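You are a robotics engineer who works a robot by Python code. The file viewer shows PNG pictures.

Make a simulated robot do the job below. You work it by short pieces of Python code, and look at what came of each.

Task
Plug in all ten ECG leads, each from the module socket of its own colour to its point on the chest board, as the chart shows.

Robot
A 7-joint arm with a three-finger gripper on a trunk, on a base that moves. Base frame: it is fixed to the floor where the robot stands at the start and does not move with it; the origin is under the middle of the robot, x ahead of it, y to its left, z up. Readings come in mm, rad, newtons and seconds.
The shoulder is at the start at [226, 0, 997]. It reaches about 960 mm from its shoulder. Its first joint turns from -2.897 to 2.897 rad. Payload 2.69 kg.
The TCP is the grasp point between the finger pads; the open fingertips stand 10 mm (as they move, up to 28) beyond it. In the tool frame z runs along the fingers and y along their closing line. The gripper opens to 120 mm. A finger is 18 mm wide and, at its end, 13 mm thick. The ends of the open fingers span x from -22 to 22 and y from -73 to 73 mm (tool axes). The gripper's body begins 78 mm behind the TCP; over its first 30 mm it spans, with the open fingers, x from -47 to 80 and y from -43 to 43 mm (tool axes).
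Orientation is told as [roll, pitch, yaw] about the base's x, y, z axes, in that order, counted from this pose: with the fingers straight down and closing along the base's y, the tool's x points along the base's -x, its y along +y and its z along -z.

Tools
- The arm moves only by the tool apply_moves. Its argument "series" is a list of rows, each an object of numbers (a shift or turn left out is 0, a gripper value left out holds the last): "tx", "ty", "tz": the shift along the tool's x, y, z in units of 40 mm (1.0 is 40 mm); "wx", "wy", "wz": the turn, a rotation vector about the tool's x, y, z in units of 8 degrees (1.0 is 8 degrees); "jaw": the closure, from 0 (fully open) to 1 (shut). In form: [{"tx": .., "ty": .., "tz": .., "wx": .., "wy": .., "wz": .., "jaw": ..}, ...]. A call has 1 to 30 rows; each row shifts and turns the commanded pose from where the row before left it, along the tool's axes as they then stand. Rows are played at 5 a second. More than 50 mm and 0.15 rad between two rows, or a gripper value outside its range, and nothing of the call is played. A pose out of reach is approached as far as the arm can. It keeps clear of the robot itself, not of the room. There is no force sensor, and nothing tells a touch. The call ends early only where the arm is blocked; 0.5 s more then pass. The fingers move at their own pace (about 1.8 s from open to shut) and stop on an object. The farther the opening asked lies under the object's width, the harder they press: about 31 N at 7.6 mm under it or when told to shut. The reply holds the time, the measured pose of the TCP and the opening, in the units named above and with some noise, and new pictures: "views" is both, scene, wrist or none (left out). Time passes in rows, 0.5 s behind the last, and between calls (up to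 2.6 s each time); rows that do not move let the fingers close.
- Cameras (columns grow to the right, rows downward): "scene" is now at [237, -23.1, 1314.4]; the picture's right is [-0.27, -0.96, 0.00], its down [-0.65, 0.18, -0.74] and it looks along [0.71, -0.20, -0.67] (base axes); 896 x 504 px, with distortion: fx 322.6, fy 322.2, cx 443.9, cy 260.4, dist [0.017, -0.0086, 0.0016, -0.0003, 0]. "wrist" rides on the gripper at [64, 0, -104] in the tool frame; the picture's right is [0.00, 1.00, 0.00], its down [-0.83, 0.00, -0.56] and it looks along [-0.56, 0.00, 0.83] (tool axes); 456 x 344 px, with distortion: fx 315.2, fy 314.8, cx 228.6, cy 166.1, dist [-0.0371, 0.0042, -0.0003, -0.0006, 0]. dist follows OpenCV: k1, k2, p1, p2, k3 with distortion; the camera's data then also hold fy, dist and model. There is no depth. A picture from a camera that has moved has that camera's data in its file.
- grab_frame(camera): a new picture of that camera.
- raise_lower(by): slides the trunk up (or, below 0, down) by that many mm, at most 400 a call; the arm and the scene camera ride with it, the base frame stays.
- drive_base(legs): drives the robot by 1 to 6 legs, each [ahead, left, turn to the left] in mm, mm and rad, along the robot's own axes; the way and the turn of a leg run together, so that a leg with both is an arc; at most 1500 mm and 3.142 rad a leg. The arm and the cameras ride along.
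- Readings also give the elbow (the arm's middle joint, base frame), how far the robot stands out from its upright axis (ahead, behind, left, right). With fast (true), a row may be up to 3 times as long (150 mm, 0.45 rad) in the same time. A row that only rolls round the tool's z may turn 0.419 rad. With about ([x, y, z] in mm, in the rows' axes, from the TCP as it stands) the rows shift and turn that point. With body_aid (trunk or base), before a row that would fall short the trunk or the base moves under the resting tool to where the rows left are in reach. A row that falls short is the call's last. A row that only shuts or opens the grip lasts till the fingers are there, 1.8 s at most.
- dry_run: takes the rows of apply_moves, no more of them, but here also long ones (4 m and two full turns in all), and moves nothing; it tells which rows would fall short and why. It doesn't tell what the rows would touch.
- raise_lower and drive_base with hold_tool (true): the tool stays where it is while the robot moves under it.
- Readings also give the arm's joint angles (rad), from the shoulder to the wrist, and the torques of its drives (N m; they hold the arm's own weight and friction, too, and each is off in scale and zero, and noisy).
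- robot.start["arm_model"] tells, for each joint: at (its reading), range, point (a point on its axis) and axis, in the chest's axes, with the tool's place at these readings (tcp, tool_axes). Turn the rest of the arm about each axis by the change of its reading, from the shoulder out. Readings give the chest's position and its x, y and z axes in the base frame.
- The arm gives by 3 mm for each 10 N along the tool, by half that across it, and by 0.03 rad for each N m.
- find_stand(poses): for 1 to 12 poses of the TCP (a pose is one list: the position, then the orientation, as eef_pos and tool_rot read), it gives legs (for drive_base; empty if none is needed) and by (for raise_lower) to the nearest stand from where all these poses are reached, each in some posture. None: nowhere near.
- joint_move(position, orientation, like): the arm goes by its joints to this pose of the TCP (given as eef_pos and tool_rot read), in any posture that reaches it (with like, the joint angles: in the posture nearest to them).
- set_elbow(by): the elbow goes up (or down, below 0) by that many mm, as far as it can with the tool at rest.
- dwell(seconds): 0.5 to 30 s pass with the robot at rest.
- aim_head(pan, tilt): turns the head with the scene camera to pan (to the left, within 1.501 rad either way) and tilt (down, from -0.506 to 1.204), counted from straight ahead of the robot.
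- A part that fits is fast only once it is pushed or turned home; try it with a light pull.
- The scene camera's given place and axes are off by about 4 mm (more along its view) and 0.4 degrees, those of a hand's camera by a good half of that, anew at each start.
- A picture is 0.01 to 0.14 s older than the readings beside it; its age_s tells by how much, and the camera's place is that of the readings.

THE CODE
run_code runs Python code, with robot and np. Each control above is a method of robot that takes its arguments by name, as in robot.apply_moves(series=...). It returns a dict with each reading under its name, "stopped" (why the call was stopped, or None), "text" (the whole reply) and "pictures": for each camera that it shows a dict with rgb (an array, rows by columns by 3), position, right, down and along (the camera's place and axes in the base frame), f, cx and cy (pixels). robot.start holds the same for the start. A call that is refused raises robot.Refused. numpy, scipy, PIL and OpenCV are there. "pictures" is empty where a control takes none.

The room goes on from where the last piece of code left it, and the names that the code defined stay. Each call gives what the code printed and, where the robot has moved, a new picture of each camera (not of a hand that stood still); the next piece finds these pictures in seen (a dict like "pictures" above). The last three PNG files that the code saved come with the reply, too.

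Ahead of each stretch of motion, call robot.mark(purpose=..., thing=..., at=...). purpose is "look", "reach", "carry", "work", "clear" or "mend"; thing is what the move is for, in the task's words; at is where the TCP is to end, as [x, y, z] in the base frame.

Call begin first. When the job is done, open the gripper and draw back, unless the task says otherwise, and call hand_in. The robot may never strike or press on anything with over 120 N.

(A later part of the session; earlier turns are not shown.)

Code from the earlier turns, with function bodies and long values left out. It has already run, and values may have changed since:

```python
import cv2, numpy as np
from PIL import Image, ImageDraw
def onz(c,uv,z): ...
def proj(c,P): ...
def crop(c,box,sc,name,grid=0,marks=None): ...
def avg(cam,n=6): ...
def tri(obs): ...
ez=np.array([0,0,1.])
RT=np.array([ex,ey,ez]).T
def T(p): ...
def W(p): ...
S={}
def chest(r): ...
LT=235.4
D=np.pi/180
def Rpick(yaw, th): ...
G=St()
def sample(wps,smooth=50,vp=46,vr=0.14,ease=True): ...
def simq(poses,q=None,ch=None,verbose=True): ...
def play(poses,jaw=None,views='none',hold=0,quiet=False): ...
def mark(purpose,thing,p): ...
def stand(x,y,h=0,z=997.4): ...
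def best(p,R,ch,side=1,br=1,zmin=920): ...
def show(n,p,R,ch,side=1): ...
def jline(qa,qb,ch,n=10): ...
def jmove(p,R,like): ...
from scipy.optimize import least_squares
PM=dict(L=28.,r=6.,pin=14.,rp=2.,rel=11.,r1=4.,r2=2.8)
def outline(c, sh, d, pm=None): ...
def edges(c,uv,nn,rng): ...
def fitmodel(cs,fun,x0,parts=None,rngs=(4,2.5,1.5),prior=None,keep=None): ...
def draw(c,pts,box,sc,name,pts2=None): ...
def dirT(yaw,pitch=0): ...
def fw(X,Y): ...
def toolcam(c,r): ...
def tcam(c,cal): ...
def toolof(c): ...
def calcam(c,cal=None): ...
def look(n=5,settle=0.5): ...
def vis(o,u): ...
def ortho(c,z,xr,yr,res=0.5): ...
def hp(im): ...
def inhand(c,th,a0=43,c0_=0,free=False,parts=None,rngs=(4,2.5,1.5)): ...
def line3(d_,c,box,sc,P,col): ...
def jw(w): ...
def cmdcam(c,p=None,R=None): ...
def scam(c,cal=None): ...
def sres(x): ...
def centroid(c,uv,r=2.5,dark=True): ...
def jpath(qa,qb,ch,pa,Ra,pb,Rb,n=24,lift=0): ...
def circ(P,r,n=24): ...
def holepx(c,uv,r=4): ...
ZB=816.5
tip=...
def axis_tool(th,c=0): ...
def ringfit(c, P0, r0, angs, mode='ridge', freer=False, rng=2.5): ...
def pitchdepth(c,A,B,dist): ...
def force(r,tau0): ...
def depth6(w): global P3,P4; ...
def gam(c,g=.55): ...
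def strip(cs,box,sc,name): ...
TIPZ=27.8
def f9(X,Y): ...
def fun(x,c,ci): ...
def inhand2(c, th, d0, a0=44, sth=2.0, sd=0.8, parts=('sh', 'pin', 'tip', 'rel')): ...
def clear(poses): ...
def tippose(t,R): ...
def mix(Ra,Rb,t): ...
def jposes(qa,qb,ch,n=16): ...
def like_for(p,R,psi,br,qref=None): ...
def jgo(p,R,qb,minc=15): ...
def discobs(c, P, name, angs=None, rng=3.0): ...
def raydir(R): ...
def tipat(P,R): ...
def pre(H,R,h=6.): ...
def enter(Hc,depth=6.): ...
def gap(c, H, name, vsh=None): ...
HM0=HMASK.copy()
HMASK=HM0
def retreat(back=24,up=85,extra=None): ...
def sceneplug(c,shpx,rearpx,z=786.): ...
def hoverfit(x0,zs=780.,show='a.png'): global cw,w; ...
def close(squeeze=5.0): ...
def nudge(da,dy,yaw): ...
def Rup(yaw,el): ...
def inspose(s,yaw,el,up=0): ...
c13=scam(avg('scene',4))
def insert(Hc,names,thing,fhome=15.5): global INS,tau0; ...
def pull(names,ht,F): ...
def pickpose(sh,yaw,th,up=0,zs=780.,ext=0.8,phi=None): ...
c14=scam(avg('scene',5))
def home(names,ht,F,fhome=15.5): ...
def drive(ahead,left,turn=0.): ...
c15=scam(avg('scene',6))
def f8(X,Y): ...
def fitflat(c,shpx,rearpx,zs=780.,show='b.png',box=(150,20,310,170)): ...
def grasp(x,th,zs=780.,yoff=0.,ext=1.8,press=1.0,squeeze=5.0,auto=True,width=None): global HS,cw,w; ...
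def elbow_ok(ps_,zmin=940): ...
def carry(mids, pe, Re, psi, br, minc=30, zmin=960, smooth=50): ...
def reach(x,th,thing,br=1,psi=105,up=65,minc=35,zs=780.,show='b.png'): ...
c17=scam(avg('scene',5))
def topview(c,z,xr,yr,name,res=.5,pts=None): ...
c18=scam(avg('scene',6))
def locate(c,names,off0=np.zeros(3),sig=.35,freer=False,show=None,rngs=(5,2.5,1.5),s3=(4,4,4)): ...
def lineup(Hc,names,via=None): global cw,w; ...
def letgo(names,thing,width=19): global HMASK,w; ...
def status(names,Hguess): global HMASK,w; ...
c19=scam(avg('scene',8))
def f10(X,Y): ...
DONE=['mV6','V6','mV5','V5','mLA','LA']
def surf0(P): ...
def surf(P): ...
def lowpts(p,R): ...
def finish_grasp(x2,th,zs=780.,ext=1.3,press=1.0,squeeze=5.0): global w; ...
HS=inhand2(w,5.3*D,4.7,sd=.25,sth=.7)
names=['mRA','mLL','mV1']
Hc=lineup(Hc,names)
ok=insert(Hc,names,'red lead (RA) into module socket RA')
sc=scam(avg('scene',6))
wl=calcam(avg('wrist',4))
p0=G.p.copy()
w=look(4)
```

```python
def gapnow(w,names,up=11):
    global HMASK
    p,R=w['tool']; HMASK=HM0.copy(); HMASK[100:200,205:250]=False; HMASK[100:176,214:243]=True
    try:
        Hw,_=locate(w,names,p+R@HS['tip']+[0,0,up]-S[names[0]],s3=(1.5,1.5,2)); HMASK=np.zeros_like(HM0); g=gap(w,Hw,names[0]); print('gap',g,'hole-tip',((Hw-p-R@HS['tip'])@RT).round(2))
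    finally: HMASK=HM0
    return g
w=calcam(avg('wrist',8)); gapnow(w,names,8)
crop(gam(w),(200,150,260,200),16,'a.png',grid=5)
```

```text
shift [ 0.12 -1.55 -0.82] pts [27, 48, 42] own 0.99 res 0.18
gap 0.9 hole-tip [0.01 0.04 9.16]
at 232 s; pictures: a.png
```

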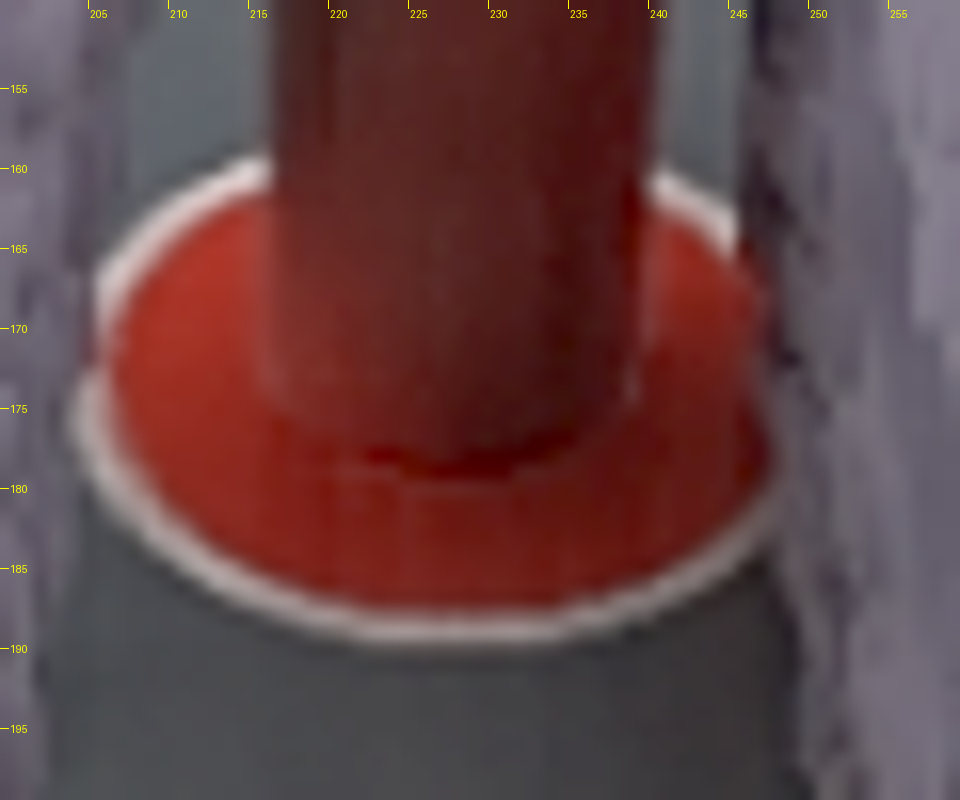

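```python
p1=G.p.copy(); mark('work','red lead, module end',p1-[0,0,3]); close()
play(sample([(G.p,G.R),(p1-[0,0,8.2],G.R)],vp=3.5,ease=False),quiet=True); H,ht,F=status(names,np.array([0,0,10.])); INS.append(w)
strip(INS[-3:],(200,100,260,205),5,'a.png')
```

```text
width 11.9
cam-tool T [435.07 159.66 870.28] lag [0.73 0.17 8.5 ] [-0.42 -1.    0.07] w 11.9 tau [0.3, 15.01, -1.8, 0.34, -2.04, 0.66, -0.03]
shift [ 0.17 -1.17  0.3 ] pts [8, 48, 41] own 0.51 res 0.12
   hole-tip [-0.28  0.19  9.47] F [ 1.7 -2.7 17.8]
at 234 s; pictures: scene, wrist, a.png
```

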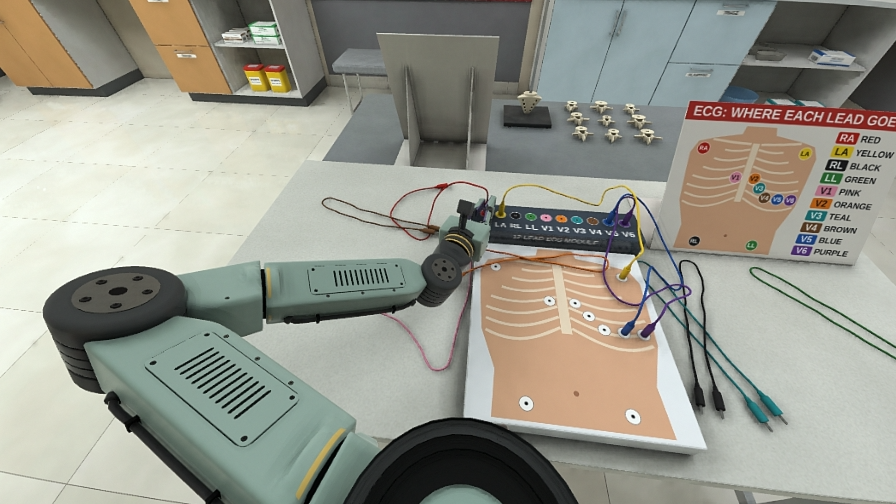

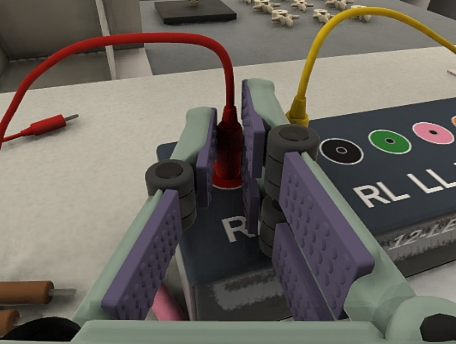

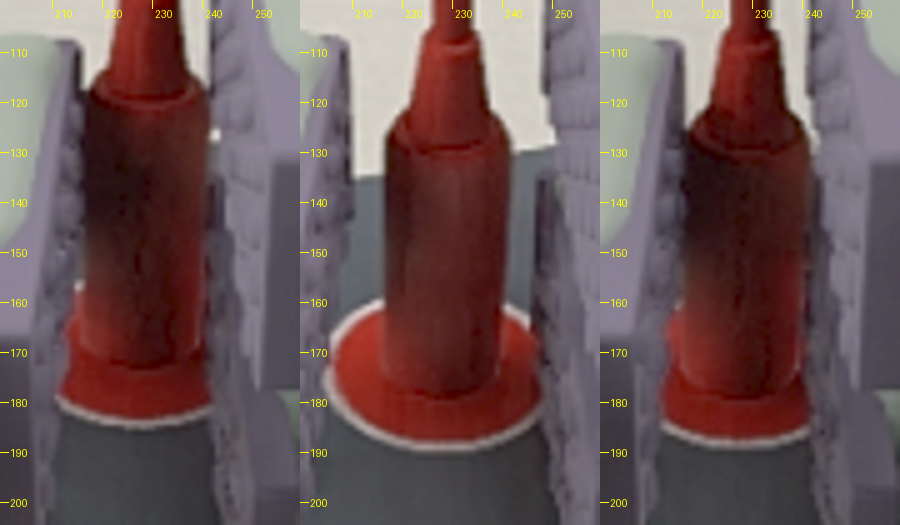

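```python
ok=pull(names,ht,F); print(ok)
if ok:
    mark('clear','red lead, module end',G.p-45*G.R[:,2]+[0,0,70]); play([(G.p,G.R)],jaw=jw(19),quiet=True); w=look(4); INS.append(w); gapnow(w,names,9); DONE.append('mRA')
strip(INS[-3:],(200,100,260,205),5,'a.png')
```

```text
cam-tool T [435.27 159.59 869.9 ] lag [ 0.93  0.1  -1.03] [-0.08  0.21  0.22] w 11.9 tau [1.45, 18.86, -14.14, 2.09, 2.34, -0.31, -0.18]
shift [-0.31 -0.92 -0.59] pts [8, 48, 40] own 0.56 res 0.08
   hole-tip [-0.28  0.23  9.49] F [ 2.4  1.7 -4.8]
pull -4.8 gave -0.02
True
cam-tool T [435.33 159.7  871.82] lag [0.98 0.21 0.9 ] [-0.1   0.2   0.16] w 18.7 tau [-0.23, 18.17, -11.91, 0.33, 1.57, -0.44, -0.19]
shift [-0.43 -0.25  0.75] pts [29, 48, 42] own 0.6 res 0.1
gap 0.6 hole-tip [-0.35  0.91  8.89]
at 237 s; pictures: scene, wrist, a.png
```

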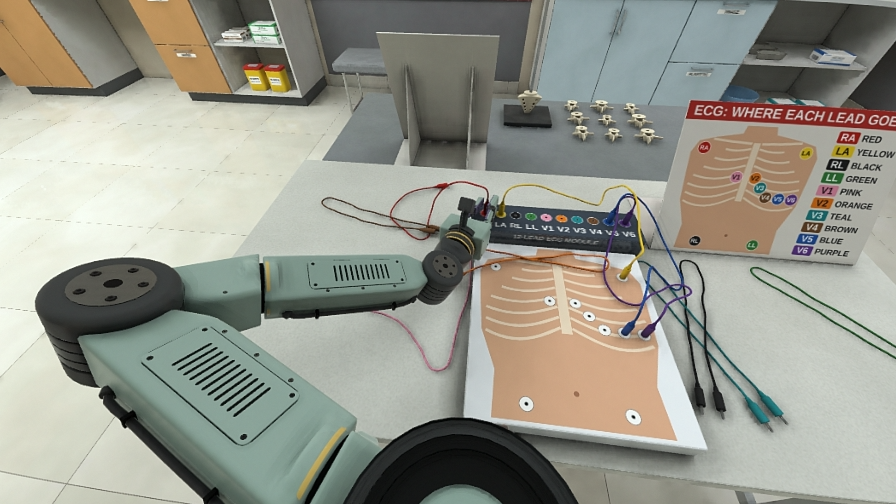

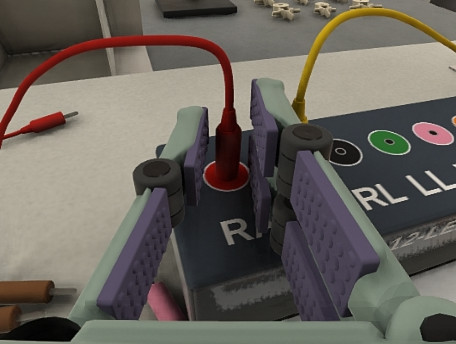

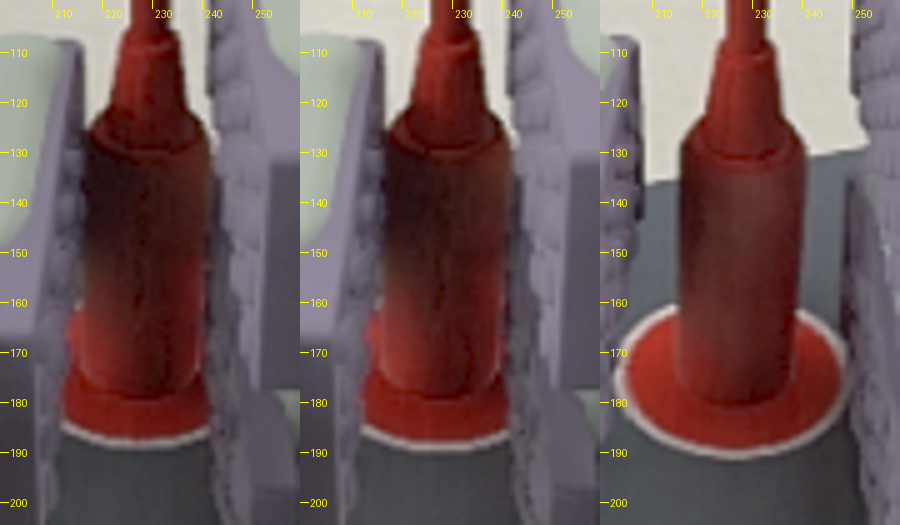

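```python
for k,v in list(globals().items()):
    if isinstance(v,dict) and 'rgb' in v and 'position' in v:
        print(k,v['rgb'].shape,T(np.array(v['position'])).round(),(np.array(v['along'])@RT).round(2))
print(G.r['joint angles'],T(G.r['elbow']).round(), G.r['robot x, y, heading'])
print([k for k in G.r.keys()])
```

```text
c0 (504, 896, 3) [-434.  147. 1314.] [ 0.73 -0.09 -0.67]
w0 (344, 456, 3) [-449. -266. 1114.] [ 0.55  0.09 -0.83]
wt (344, 456, 3) [-609.  144. -104.] [-0.55 -0.08  0.83]
c1 (504, 896, 3) [-173.  -23. 1314.] [ 0.71 -0.2  -0.67]
w1 (344, 456, 3) [-252. -430. 1113.] [ 0.56  0.   -0.83]
c2 (504, 896, 3) [-173.  -23. 1313.] [ 0.71 -0.21 -0.67]
w2 (344, 456, 3) [168. 389. 998.] [-0.75  0.06 -0.66]
w3 (344, 456, 3) [162. 388. 916.] [-0.75  0.07 -0.66]
t (344, 456, 3) [-608.  144. -103.] [-0.55 -0.08  0.83]
w3b (344, 456, 3) [163. 388. 916.] [-0.75  0.07 -0.66]
w4 (344, 456, 3) [167. 389. 895.] [-0.75  0.07 -0.66]
w5 (344, 456, 3) [165. 389. 897.] [-0.75  0.07 -0.66]
w6 (344, 456, 3) [170. 389. 896.] [-0.75  0.07 -0.66]
w7 (344, 456, 3) [171. 388. 895.] [-0.75  0.07 -0.66]
w8 (344, 456, 3) [172. 389. 897.] [-0.75  0.07 -0.66]
c3 (504, 896, 3) [-173.  -24. 1313.] [ 0.71 -0.2  -0.67]
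sc (504, 896, 3) [-107.  179. 1308.] [ 0.66  0.08 -0.75]
w (344, 456, 3) [347. 190. 950.] [ 0.71 -0.24 -0.66]
c4 (504, 896, 3) [-173.  -23. 1313.] [ 0.71 -0.21 -0.67]
cc (504, 896, 3) [-176.    9. 1309.] [ 0.66  0.08 -0.75]
wl (344, 456, 3) [342. 191. 943.] [ 0.73 -0.24 -0.64]
c5 (504, 896, 3) [-173.  -23. 1313.] [ 0.71 -0.21 -0.67]
c6 (504, 896, 3) [-173.  -23. 1314.] [ 0.71 -0.21 -0.67]
v0 (344, 456, 3) [ 294.  194. 1024.] [-0.12 -0.24 -0.96]
v1 (344, 456, 3) [ 357.  -48. 1043.] [ 0.62 -0.49 -0.62]
wA (344, 456, 3) [182. -18. 935.] [ 0.11 -0.67 -0.73]
wB (344, 456, 3) [349. -94. 952.] [ 0.67 -0.32 -0.67]
wC (344, 456, 3) [349. -96. 952.] [ 0.68 -0.32 -0.67]
wD (344, 456, 3) [347. -94. 949.] [ 0.69 -0.32 -0.65]
c7 (504, 896, 3) [-175.    9. 1305.] [ 0.66  0.08 -0.75]
c8 (504, 896, 3) [-175.    9. 1305.] [ 0.66  0.08 -0.75]
wa (344, 456, 3) [277. 271. 976.] [-0.51  0.47 -0.72]
cw (344, 456, 3) [338. 194. 964.] [ 0.71 -0.24 -0.66]
cw2 (344, 456, 3) [287. 265. 895.] [-0.58  0.49 -0.65]
cc2 (504, 896, 3) [-176.    9. 1310.] [ 0.66  0.08 -0.75]
wl2 (344, 456, 3) [308. 265. 983.] [-0.58  0.49 -0.65]
c9 (344, 456, 3) [ 229. -265. 1147.] [-0.05 -0.51 -0.86]
c10 (504, 896, 3) [-175.    9. 1308.] [ 0.66  0.08 -0.75]
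c11 (504, 896, 3) [-176.    9. 1310.] [ 0.66  0.08 -0.75]
c12 (504, 896, 3) [-175.    9. 1304.] [ 0.65  0.08 -0.75]
c13 (504, 896, 3) [-176.    9. 1311.] [ 0.66  0.08 -0.75]
c14 (504, 896, 3) [-176.    9. 1307.] [ 0.66  0.08 -0.75]
c15 (504, 896, 3) [-104.  180. 1310.] [ 0.66  0.08 -0.75]
c16 (504, 896, 3) [-105.  179. 1310.] [ 0.66  0.08 -0.75]
c17 (504, 896, 3) [-105.  179. 1311.] [ 0.66  0.08 -0.75]
c18 (504, 896, 3) [-105.  179. 1311.] [ 0.66  0.08 -0.75]
c19 (504, 896, 3) [-105.  179. 1312.] [ 0.66  0.08 -0.75]
[-1.286, 1.735, 1.944, 2.346, 0.358, -0.761, 1.14] [  19.  504. 1040.] [333.8, -15.5, -0.158]
['stopped', 'text', 'clock', 'eef_pos', 'tool_rot', 'grip_width', 'joint angles', 'joint torques', 'elbow', 'trunk travel left (down, up)', 'robot x, y, heading', 'stands out', 'chest position', 'chest axes', 'head pan, tilt', 'pictures']
at 237 s; pictures: none, as the robot has not moved
```

```python
box=(380,190,560,350)
ims=[np.array(crop(c,box,5,None,grid=20)) for c in (c17,c18,c19,sc)]
Image.fromarray(np.vstack([np.hstack(ims[:2]),np.hstack(ims[2:])])).save('a.png')
```

```text
at 237 s; pictures: a.png
```

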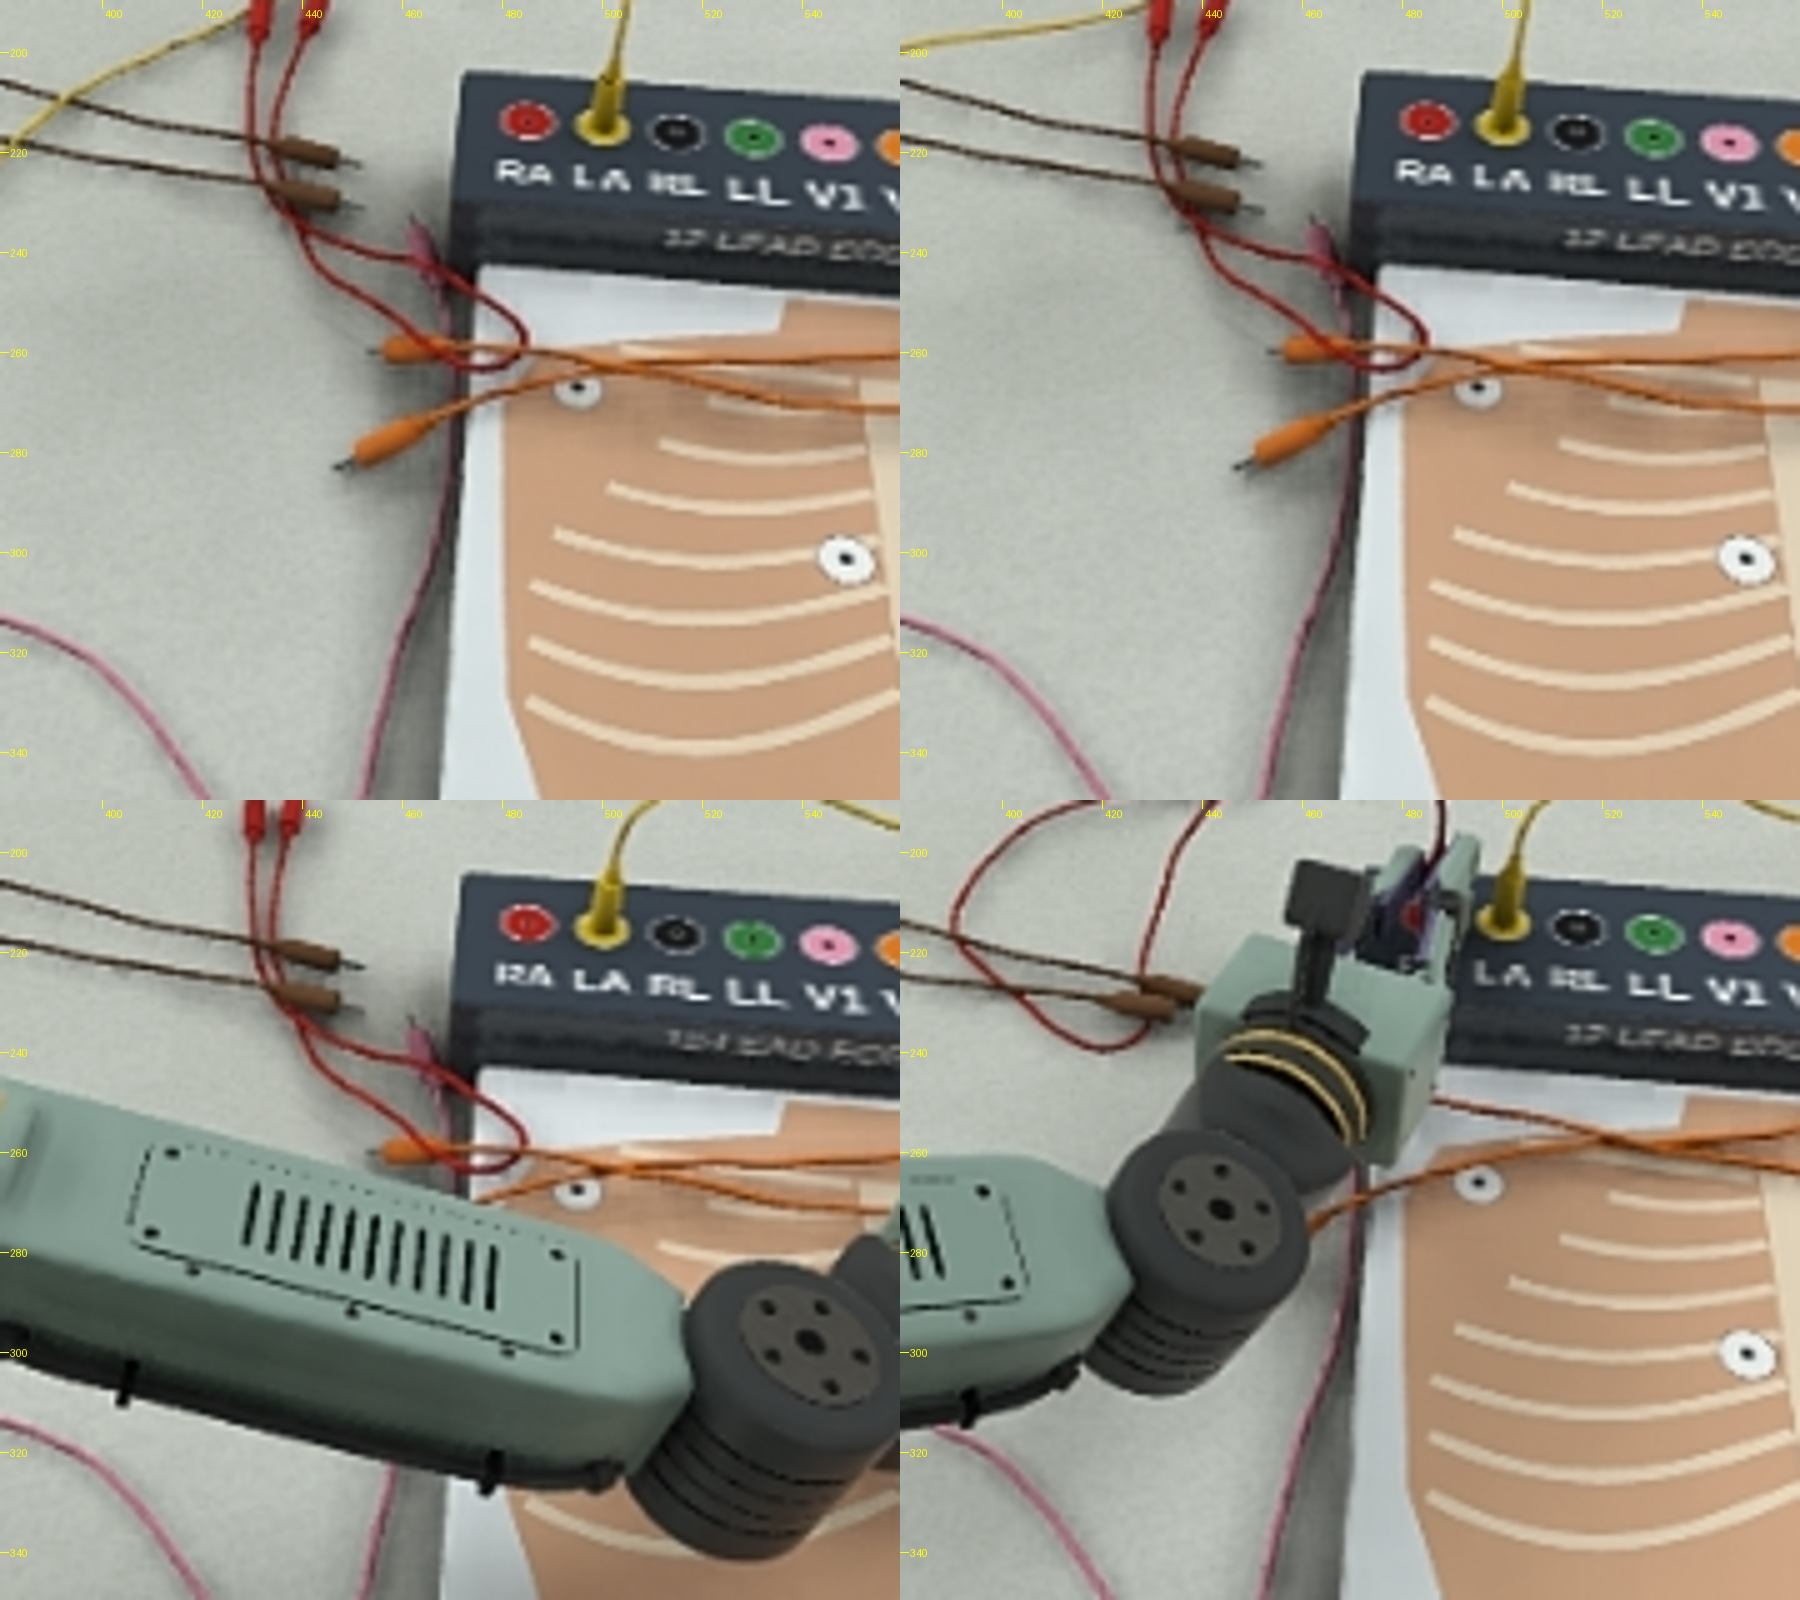

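```python
def dir3(yaw,pit): return np.cos(pit)*dirT(yaw)-np.sin(pit)*ez
P0=onz(c17,(451.5,280.5),790.)
print(T(P0),proj(c14,[P0]),proj(c13,[P0]))
u=proj(c14,[P0])[0].astype(int)
ims=[np.array(crop(c,(u[0]-30,u[1]-40,u[0]+50,u[1]+25),10,None,grid=10)) for c in (c13,c14)]
ims2=[np.array(crop(c,(425,240,505,305),10,None,grid=10)) for c in (c15,c18)]
Image.fromarray(np.vstack([np.hstack(ims),np.hstack(ims2)])).save('a.png')
```

```text
[299.397 212.787 790.   ] [[378.615 247.484]] [[378.923 248.838]]
at 237 s; pictures: a.png
```

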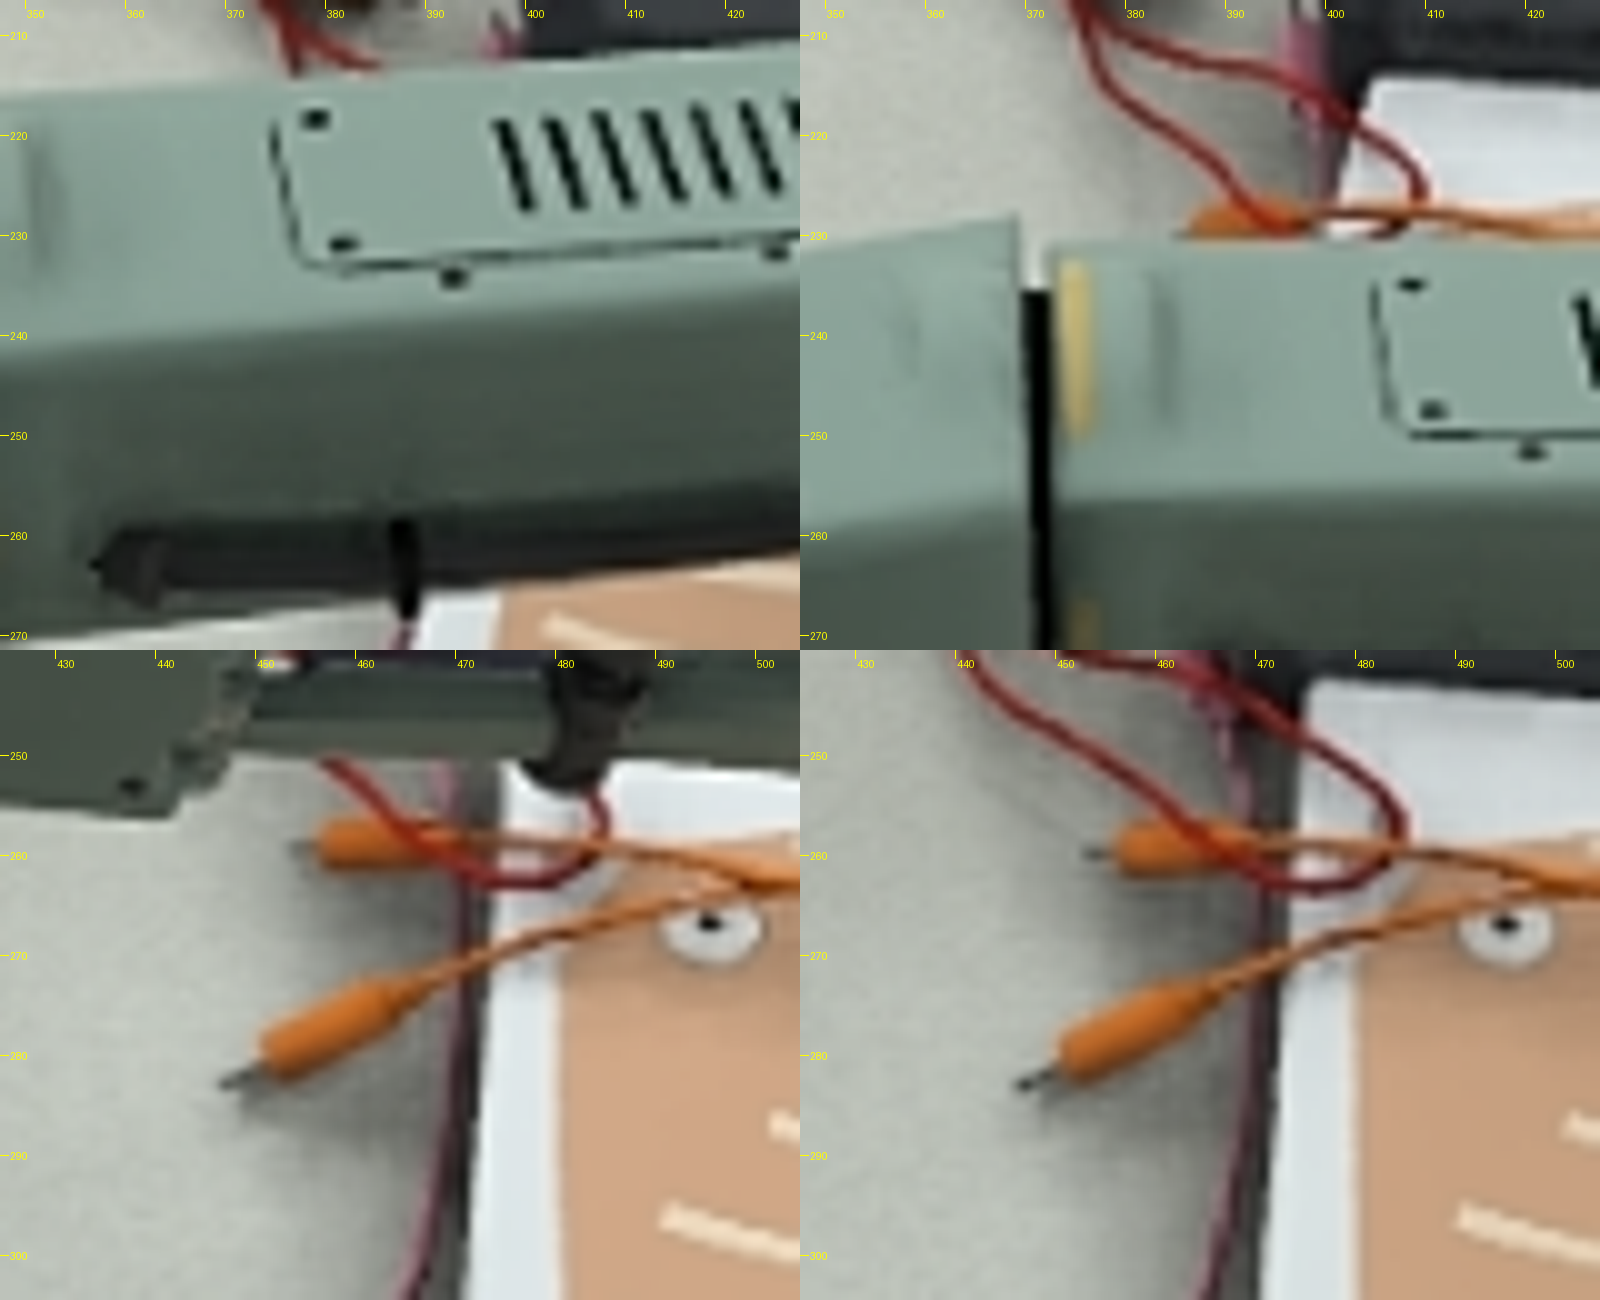

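```python
def fit3(cs,x0,rngs=(2,1.5,1.2),tipz=None,parts=None,sp=.7,keep=None):
    pr=(lambda x: np.array([(x[2]-(PM['pin']-2)*np.sin(x[4])-tipz)/sp*.3])) if tipz else None
    x,e,dat=fitmodel(cs,lambda x,c,ci:outline(c,W(x[:3]),dir3(x[3],x[4])),x0,rngs=rngs,prior=pr,parts=parts,keep=keep)
    print('shoulder',x[:3].round(2),'yaw %.1f pitch %.1f res %.2f'%(x[3]/D,x[4]/D,e),'tip z %.1f'%(x[2]-(PM['pin']-2)*np.sin(x[4])-2)); return x
print(T(onz(c18,(446.5,283),782)),T(onz(c18,(473,270.5),818.5)),PM,LT,TIPZ)
xo=fit3([c18],[298,213,789,100*D,30*D],tipz=782.)
draw(c18,proj(c18,[o[1] for o in outline(c18,W(xo[:3]),dir3(*xo[3:]))]),(435,260,485,295),16,'a.png')
def pick3(x,th,dep=7.,ext=1.8,up=0):
    # x: shoulder, yaw, pitch of the plug; th: its angle in the grip; dep: depth of its axis behind the far finger corner
    R=Rpick(x[3],th-x[4]); d=np.array([-np.cos(th),0,np.sin(th)]); n=np.array([-np.sin(th),0,-np.cos(th)])
    sh=np.array([22,0,TIPZ])+dep*n+(44*np.cos(th)+ext)*d
    return W(x[:3])-R@sh-up*R[:,2],R
pp,Rp=pick3(xo,11*D,up=70); print(T(pp)); show('hover',pp,Rp,chest(G.r))
pg,_=pick3(xo,11*D); print('corners',T(pg+Rp@[22,0,28]).round(1),T(pg+Rp@[-22,0,28]).round(1))
for yaw in (0,-15,-30):
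    pe,Re=inspose(S['mV2'],yaw*D,12*D,50); show('mV2 %d'%yaw,pe,Re,chest(G.r))
print('board edge',T(onz(sc,(470,300),ZB)),T(onz(c18,(473.5,262),ZB)))
```

```text
[297.829 222.973 782.   ] [306.948 171.236 818.5  ] {'L': 26.7, 'r': 5.75, 'pin': 13.7, 'rp': 1.75, 'rel': 9.2, 'r1': 4.2, 'r2': 2.5} 235.4 27.8
shoulder [297.92 213.26 789.83] yaw 92.2 pitch 41.6 res 0.19 tip z 780.1
[296.743 243.593 887.473]
hover       psi 85 [-1.43  1.62  1.35  1.97  1.    1.45  0.96] m 0.55 ez 1018 | psi 85 [-1.43  1.62  1.35  1.97 -2.14 -1.45 -2.18] m 0.55 ez 1018 |
corners [299.4 174.9 814.3] [297.9 212.7 791.9]
mV2 0       psi 120 [-0.55  2.02  1.84  2.27  2.73  1.51 -2.08] m 0.13 ez 1143 | psi 105 [-0.6   1.79  1.72  2.27 -0.3  -1.59  1.29] m 0.29 ez 1068 |
mV2 -15     -- | psi 105 [-0.81  1.8   1.71  2.34 -0.2  -1.21  1.35] m 0.23 ez 1069 |
mV2 -30     psi 80 [-1.    1.4   1.53  2.31  2.83  0.85 -1.2 ] m 0.04 ez 932 | psi 105 [-0.98  1.79  1.71  2.31 -0.11 -0.76  1.4 ] m 0.26 ez 1068 |
board edge [235.047 172.671 816.5  ] [331.23 171.48 816.5 ]
at 237 s; pictures: a.png
```

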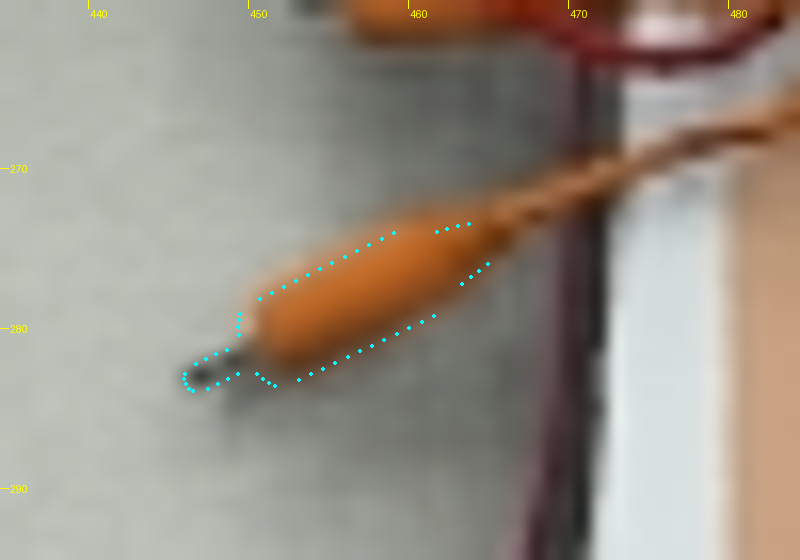

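```python
xo=np.array([299,213,790,98*D,33*D]); pp,Rp=pick3(xo,11*D,up=75); ch=chest(G.r)
p1=G.p-24*G.R[:,2]+[0,0,4]; p2=G.p-42*G.R[:,2]+[0,0,70]
R2=mix(G.R,Rp,.0)
ps_=sample([(G.p,G.R),(p1,G.R),(p2,R2)],smooth=20,vp=32); q=simq(ps_)
for psi in (85,95,105):
    qb=like_for(pp,Rp,psi,1); print(psi,qb, clear(jposes(q,qb,ch)))
jline(q,like_for(pp,Rp,95,1),ch)
```

```text
ok 5 q [-1.465  1.926  1.758  2.499  0.202 -0.7    1.092] psi 113 min margin 0.07 min elbow z 1043
85 [-1.375  1.644  1.289  2.032  1.12   1.5    0.72 ] 24.0
95 [-1.41   1.788  1.376  2.032  1.019  1.37   0.791] 24.0
105 [-1.434  1.935  1.461  2.032  0.904  1.248  0.879] 24.0
0.0 [421. 164. 943.] [ 0.94 -0.31 -0.13] [ 0.13 -0.02  0.99] wrist [173. 244. 977.]
0.1 [418. 125. 952.] [ 0.87 -0.47 -0.13] [ 0.12 -0.06  0.99] wrist [188. 249. 988.]
0.2 [407.  95. 956.] [ 0.78 -0.61 -0.17] [ 0.11 -0.13  0.99] wrist [202. 254. 999.]
0.3 [392.  73. 953.] [ 0.67 -0.71 -0.22] [ 0.1  -0.21  0.97] wrist [ 216.  260. 1012.]
0.4 [375.  63. 945.] [ 0.56 -0.77 -0.31] [ 0.09 -0.31  0.95] wrist [ 229.  266. 1025.]
0.5 [359.  63. 931.] [ 0.45 -0.79 -0.41] [ 0.08 -0.42  0.9 ] wrist [ 240.  273. 1039.]
0.6 [343.  76. 916.] [ 0.35 -0.78 -0.52] [ 0.08 -0.53  0.84] wrist [ 251.  280. 1053.]
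0.7 [330.  99. 899.] [ 0.26 -0.72 -0.64] [ 0.07 -0.65  0.76] wrist [ 261.  288. 1068.]
0.8 [319. 131. 885.] [ 0.19 -0.63 -0.75] [ 0.08 -0.76  0.65] wrist [ 270.  297. 1083.]
0.9 [308. 173. 874.] [ 0.12 -0.51 -0.85] [ 0.1  -0.85  0.52] wrist [ 278.  307. 1099.]
1.0 [298. 220. 870.] [ 0.05 -0.37 -0.93] [ 0.13 -0.92  0.37] wrist [ 284.  318. 1114.]
at 237 s; pictures: none, as the robot has not moved
```

```python
play(ps_,quiet=True); c20=scam(avg('scene',4))
mark('reach','orange lead, module end',pick3(xo,11*D)[0]); jgo(pp,Rp,like_for(pp,Rp,90,1),20)
w=look(); cw=cmdcam(w); c21=scam(avg('scene',6)); wh=cw
draw(cw,proj(cw,[o[1] for o in outline(cw,W(xo[:3]),dir3(*xo[3:]))]),(100,0,360,200),4,'a.png')
crop(c21,(380,190,560,350),5,'b.png',grid=20)
```

```text
t 242.2 T [297.1 231.3 896. ] err [0.54 1.12 0.29] [-0.34 -0.05 -0.08] w 18.7 q [-1.391, 1.705, 1.333, 2.026, 1.077, 1.438, 0.756] stopped None
cam-tool T [296.44 230.19 894.62] lag [-0.14 -0.   -1.09] [-0.27  0.2   0.2 ] w 18.7 tau [-0.06, 19.57, -11.74, -1.0, -0.53, -0.36, -0.05]
at 243 s; pictures: scene, wrist, a.png, b.png
```

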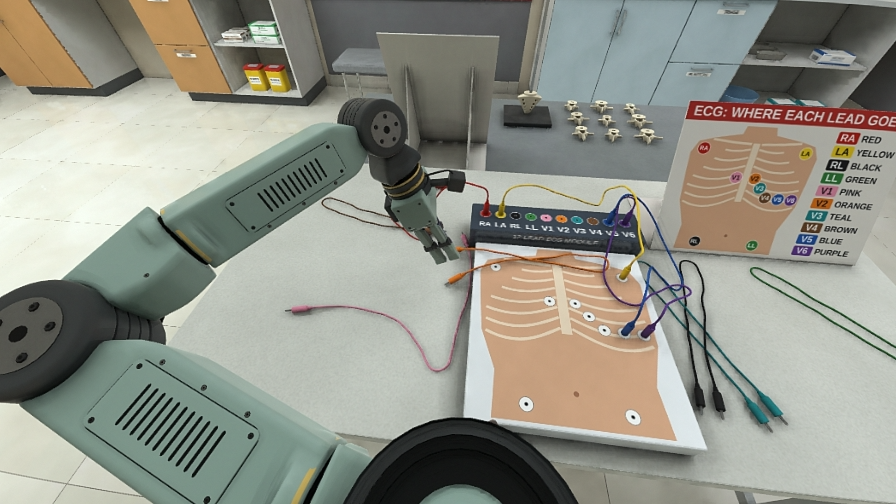

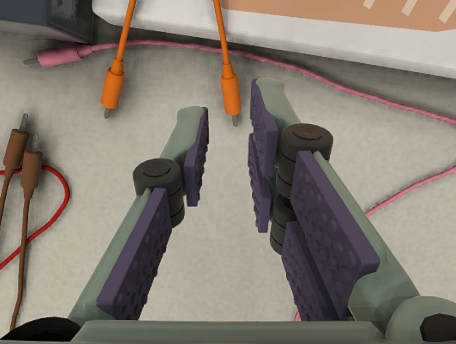

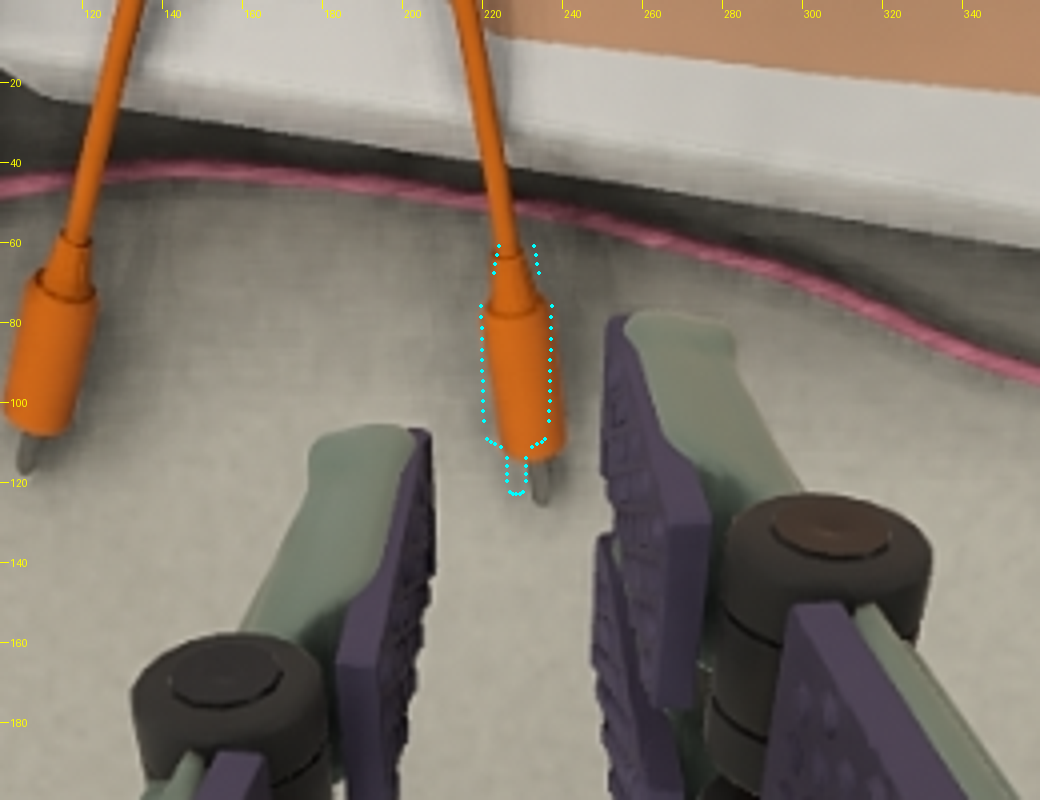

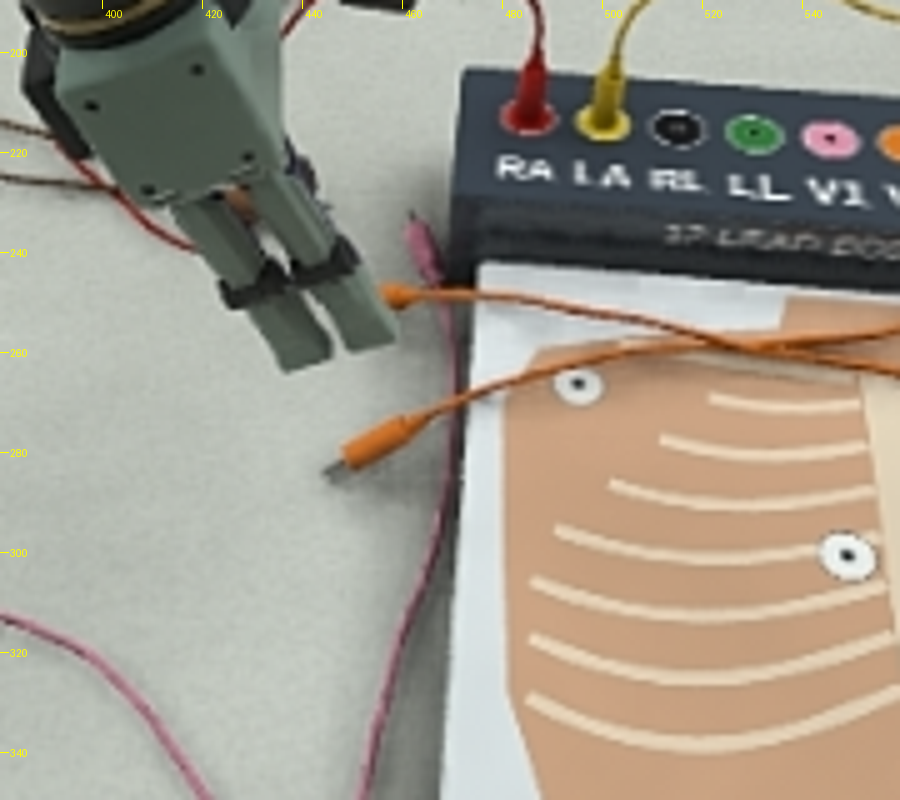

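```python
tip=tri([cw,c21],[(234.7,124),(445,284)]) ; rear=tri([cw,c21],[(226.5,64),(464.5,272.7)])
print(tip,rear)
tip=T(tip[0] if isinstance(tip,tuple) else tip); rear=T(rear[0] if isinstance(rear,tuple) else rear); print(tip,rear,np.linalg.norm(tip-rear))
v=(tip-rear)/np.linalg.norm(tip-rear); x0=np.r_[tip-12.5*v,np.arctan2(v[1],v[0]),np.arcsin(-v[2])]
xo=fit3([cw,c21],x0,rngs=(3,2,1.5,1.2))
xw=fit3([cw],xo,rngs=(2,1.5,1.2),tipz=782.)
draw(cw,proj(cw,[o[1] for o in outline(cw,W(xo[:3]),dir3(*xo[3:]))]),(190,40,270,140),8,'a.png')
draw(c21,proj(c21,[o[1] for o in outline(c21,W(xo[:3]),dir3(*xo[3:]))]),(435,260,485,295),16,'b.png')
```

```text
Traceback (most recent call last):
  File "code117", line 1, in <module>
    tip=tri([cw,c21],[(234.7,124),(445,284)]) ; rear=tri([cw,c21],[(226.5,64),(464.5,272.7)])
TypeError: tri() takes 1 positional argument but 2 were given
at 243 s; pictures: none, as the robot has not moved
```

```python
def tri2(cs,pxs):
    s=least_squares(lambda P:np.concatenate([proj(c,[P])[0]-np.array(u) for c,u in zip(cs,pxs)]),onz(cs[0],pxs[0],795.)); return T(s.x),s.fun.round(2)
tip,e1=tri2([cw,c21],[(234.7,124),(445,284)]) ; rear,e2=tri2([cw,c21],[(226.5,64),(464.5,272.7)])
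print(tip,e1,rear,e2,np.linalg.norm(tip-rear))
v=(tip-rear)/np.linalg.norm(tip-rear); x0=np.r_[tip-12.5*v,np.arctan2(v[1],v[0]),np.arcsin(-v[2])]
xo=fit3([cw,c21],x0,rngs=(3,2,1.5,1.2))
xw=fit3([cw],xo,rngs=(2,1.5,1.2),tipz=782.)
draw(cw,proj(cw,[o[1] for o in outline(cw,W(xo[:3]),dir3(*xo[3:]))]),(190,40,270,140),8,'a.png')
draw(c21,proj(c21,[o[1] for o in outline(c21,W(xo[:3]),dir3(*xo[3:]))]),(435,260,485,295),16,'b.png')
```

```text
[292.811 224.827 782.574] [-0.01  0.1   0.28  0.03] [304.015 186.631 810.99 ] [ 0.    0.14  0.46 -0.05] 48.90721740358686
shoulder [295.67 214.69 791.38] yaw 106.5 pitch 31.2 res 0.13 tip z 783.3
shoulder [295.63 214.79 787.88] yaw 106.4 pitch 29.5 res 0.07 tip z 780.1
at 243 s; pictures: a.png, b.png
```

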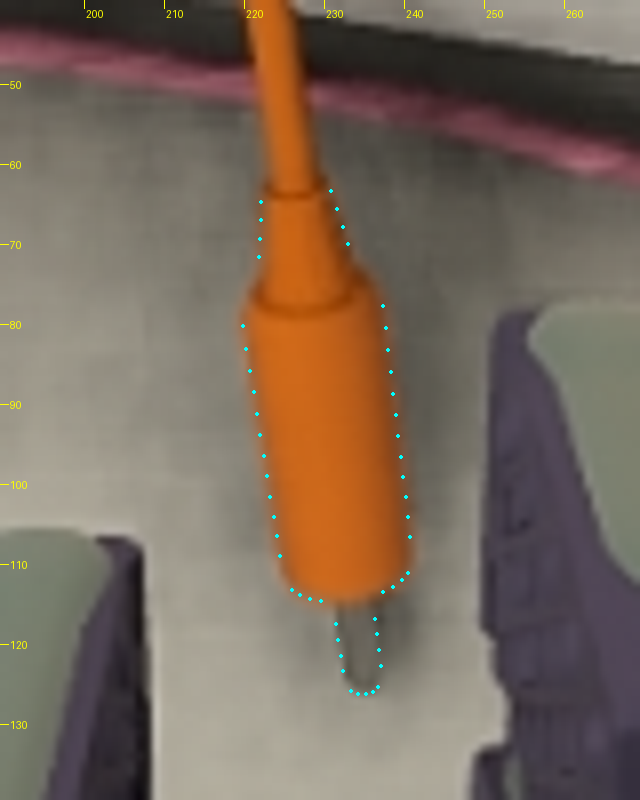

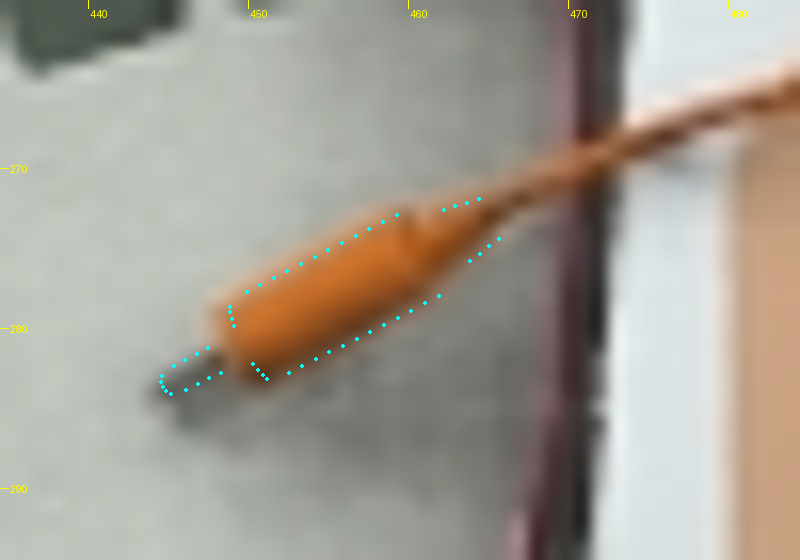

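```python
crop(cw,(200,0,300,70),10,'a.png',grid=10)
for u in [(240,35.5),(290,42.5),(240,43)]: print(T(onz(cw,u,ZB)).round(1),T(onz(cw,u,780)).round(1))
xo=np.array([295.65,214.75,788.5,106.4*D,31*D]); mid=W(xo[:3])-13.3*dir3(*xo[3:])
for yaw in (106,96,91):
  for th,dep in ((12,7),(12,9),(10,8)):
    x=np.r_[T(mid+13.3*dir3(yaw*D,xo[4])),yaw*D,xo[4]]; pg,Rg=pick3(x,th*D,dep=dep)
    print(yaw,th,dep,[T(pg+Rg@[22,y,28]).round(1) for y in (6,12,24)],T(pg+Rg@[-22,12,28]).round(1))
```

```text
[298.2 169.7 816.5] [297.9 162.6 780. ]
[267.9 169.4 816.5] [262.  162.2 780. ]
[297.6 174.  816.5] [297.2 167.6 780. ]
106 12 7 [array([301.6, 172.6, 805.4]), array([295.8, 171. , 805.4]), array([284.3, 167.7, 805.4])] [284.3 211.  791.1]
106 12 9 [array([301.8, 171.7, 803.7]), array([296.1, 170. , 803.7]), array([284.5, 166.7, 803.7])] [284.6 210.  789.4]
106 10 8 [array([301.8, 171.9, 804.7]), array([296. , 170.2, 804.7]), array([284.5, 166.9, 804.7])] [284.7 209.7 788.9]
96 12 7 [array([296.1, 172.7, 805.4]), array([290.1, 172. , 805.4]), array([278.2, 170.8, 805.4])] [285.8 213.4 791.1]
96 12 9 [array([296.2, 171.6, 803.7]), array([290.3, 171. , 803.7]), array([278.3, 169.7, 803.7])] [285.9 212.4 789.4]
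96 10 8 [array([296.2, 171.9, 804.7]), array([290.2, 171.3, 804.7]), array([278.3, 170. , 804.7])] [285.9 212.1 788.9]
91 12 7 [array([293.4, 173. , 805.4]), array([287.4, 172.9, 805.4]), array([275.4, 172.7, 805.4])] [286.7 214.5 791.1]
91 12 9 [array([293.4, 172. , 803.7]), array([287.4, 171.9, 803.7]), array([275.4, 171.7, 803.7])] [286.7 213.5 789.4]
91 10 8 [array([293.4, 172.2, 804.7]), array([287.4, 172.1, 804.7]), array([275.4, 171.9, 804.7])] [286.7 213.2 788.9]
at 243 s; pictures: a.png
```

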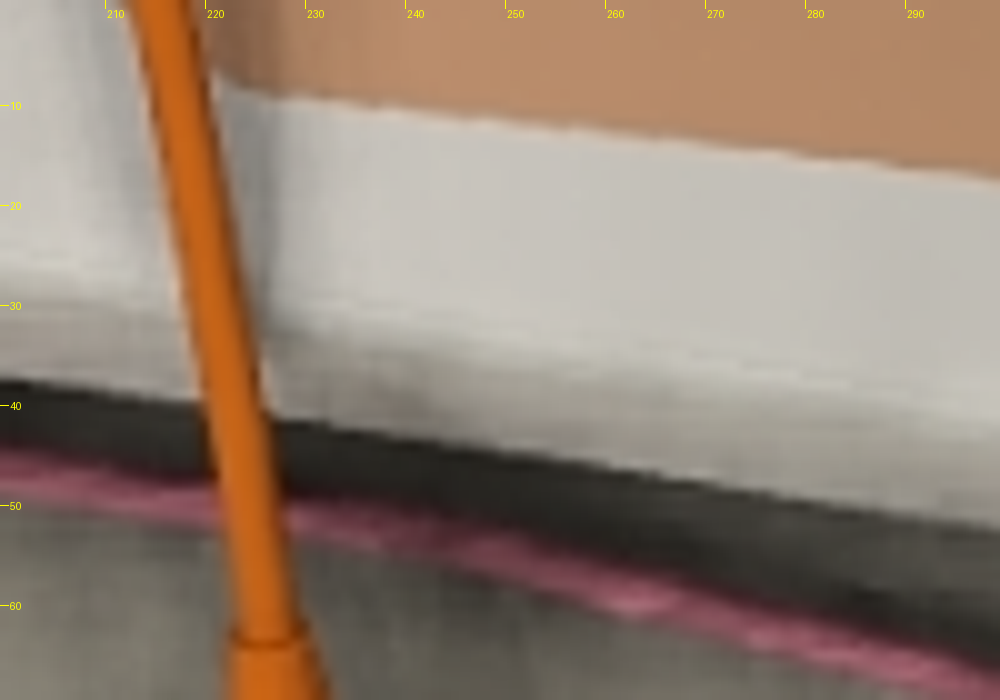

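```python
TH=12*D
def goal3(xo,yaw,th,dep,ext=1.8,up=0):
    mid=W(xo[:3])-13.3*dir3(*xo[3:]); x=np.r_[T(mid+13.3*dir3(yaw,xo[4])),yaw,xo[4]]; return pick3(x,th,dep=dep,ext=ext,up=up)
pg,Rg=goal3(xo,94*D,TH,7.5)
play(sample([(G.p,G.R),(pg-30*Rg[:,2],Rg),(pg-9*Rg[:,2],Rg)],smooth=10,vp=20),jaw=jw(25),quiet=True)
w=look(); cw=cmdcam(w); x2=fit3([wh,cw],xo,rngs=(3,2,1.5,1.2),tipz=782.); x3=fit3([cw],xo,rngs=(3,2,1.5,1.2),tipz=782.,sp=.3)
draw(dict(cw,rgb=gam(cw,.7)),proj(cw,[o[1] for o in outline(cw,W(x3[:3]),dir3(*x3[3:]))]),(170,40,310,200),6,'a.png')
```

```text
cam-tool T [297.84 206.83 832.64] lag [-0.89  1.13 -0.15] [0.01 0.31 0.21] w 25.4 tau [-0.1, 20.24, -12.18, -0.89, -0.52, -0.28, -0.09]
shoulder [295.46 214.81 783.24] yaw 106.4 pitch 31.2 res 0.22 tip z 775.2
code16:11: RuntimeWarning: invalid value encountered in sqrt
  m=k*a+sg*np.sqrt(1-k*k)*n; out.append((part,sh+s*d+r*m,sh+s*d+(r+.5)*m))
shoulder [295.61 213.37 788.22] yaw 106.3 pitch 31.7 res 0.13 tip z 780.1
at 245 s; pictures: scene, wrist, a.png
```

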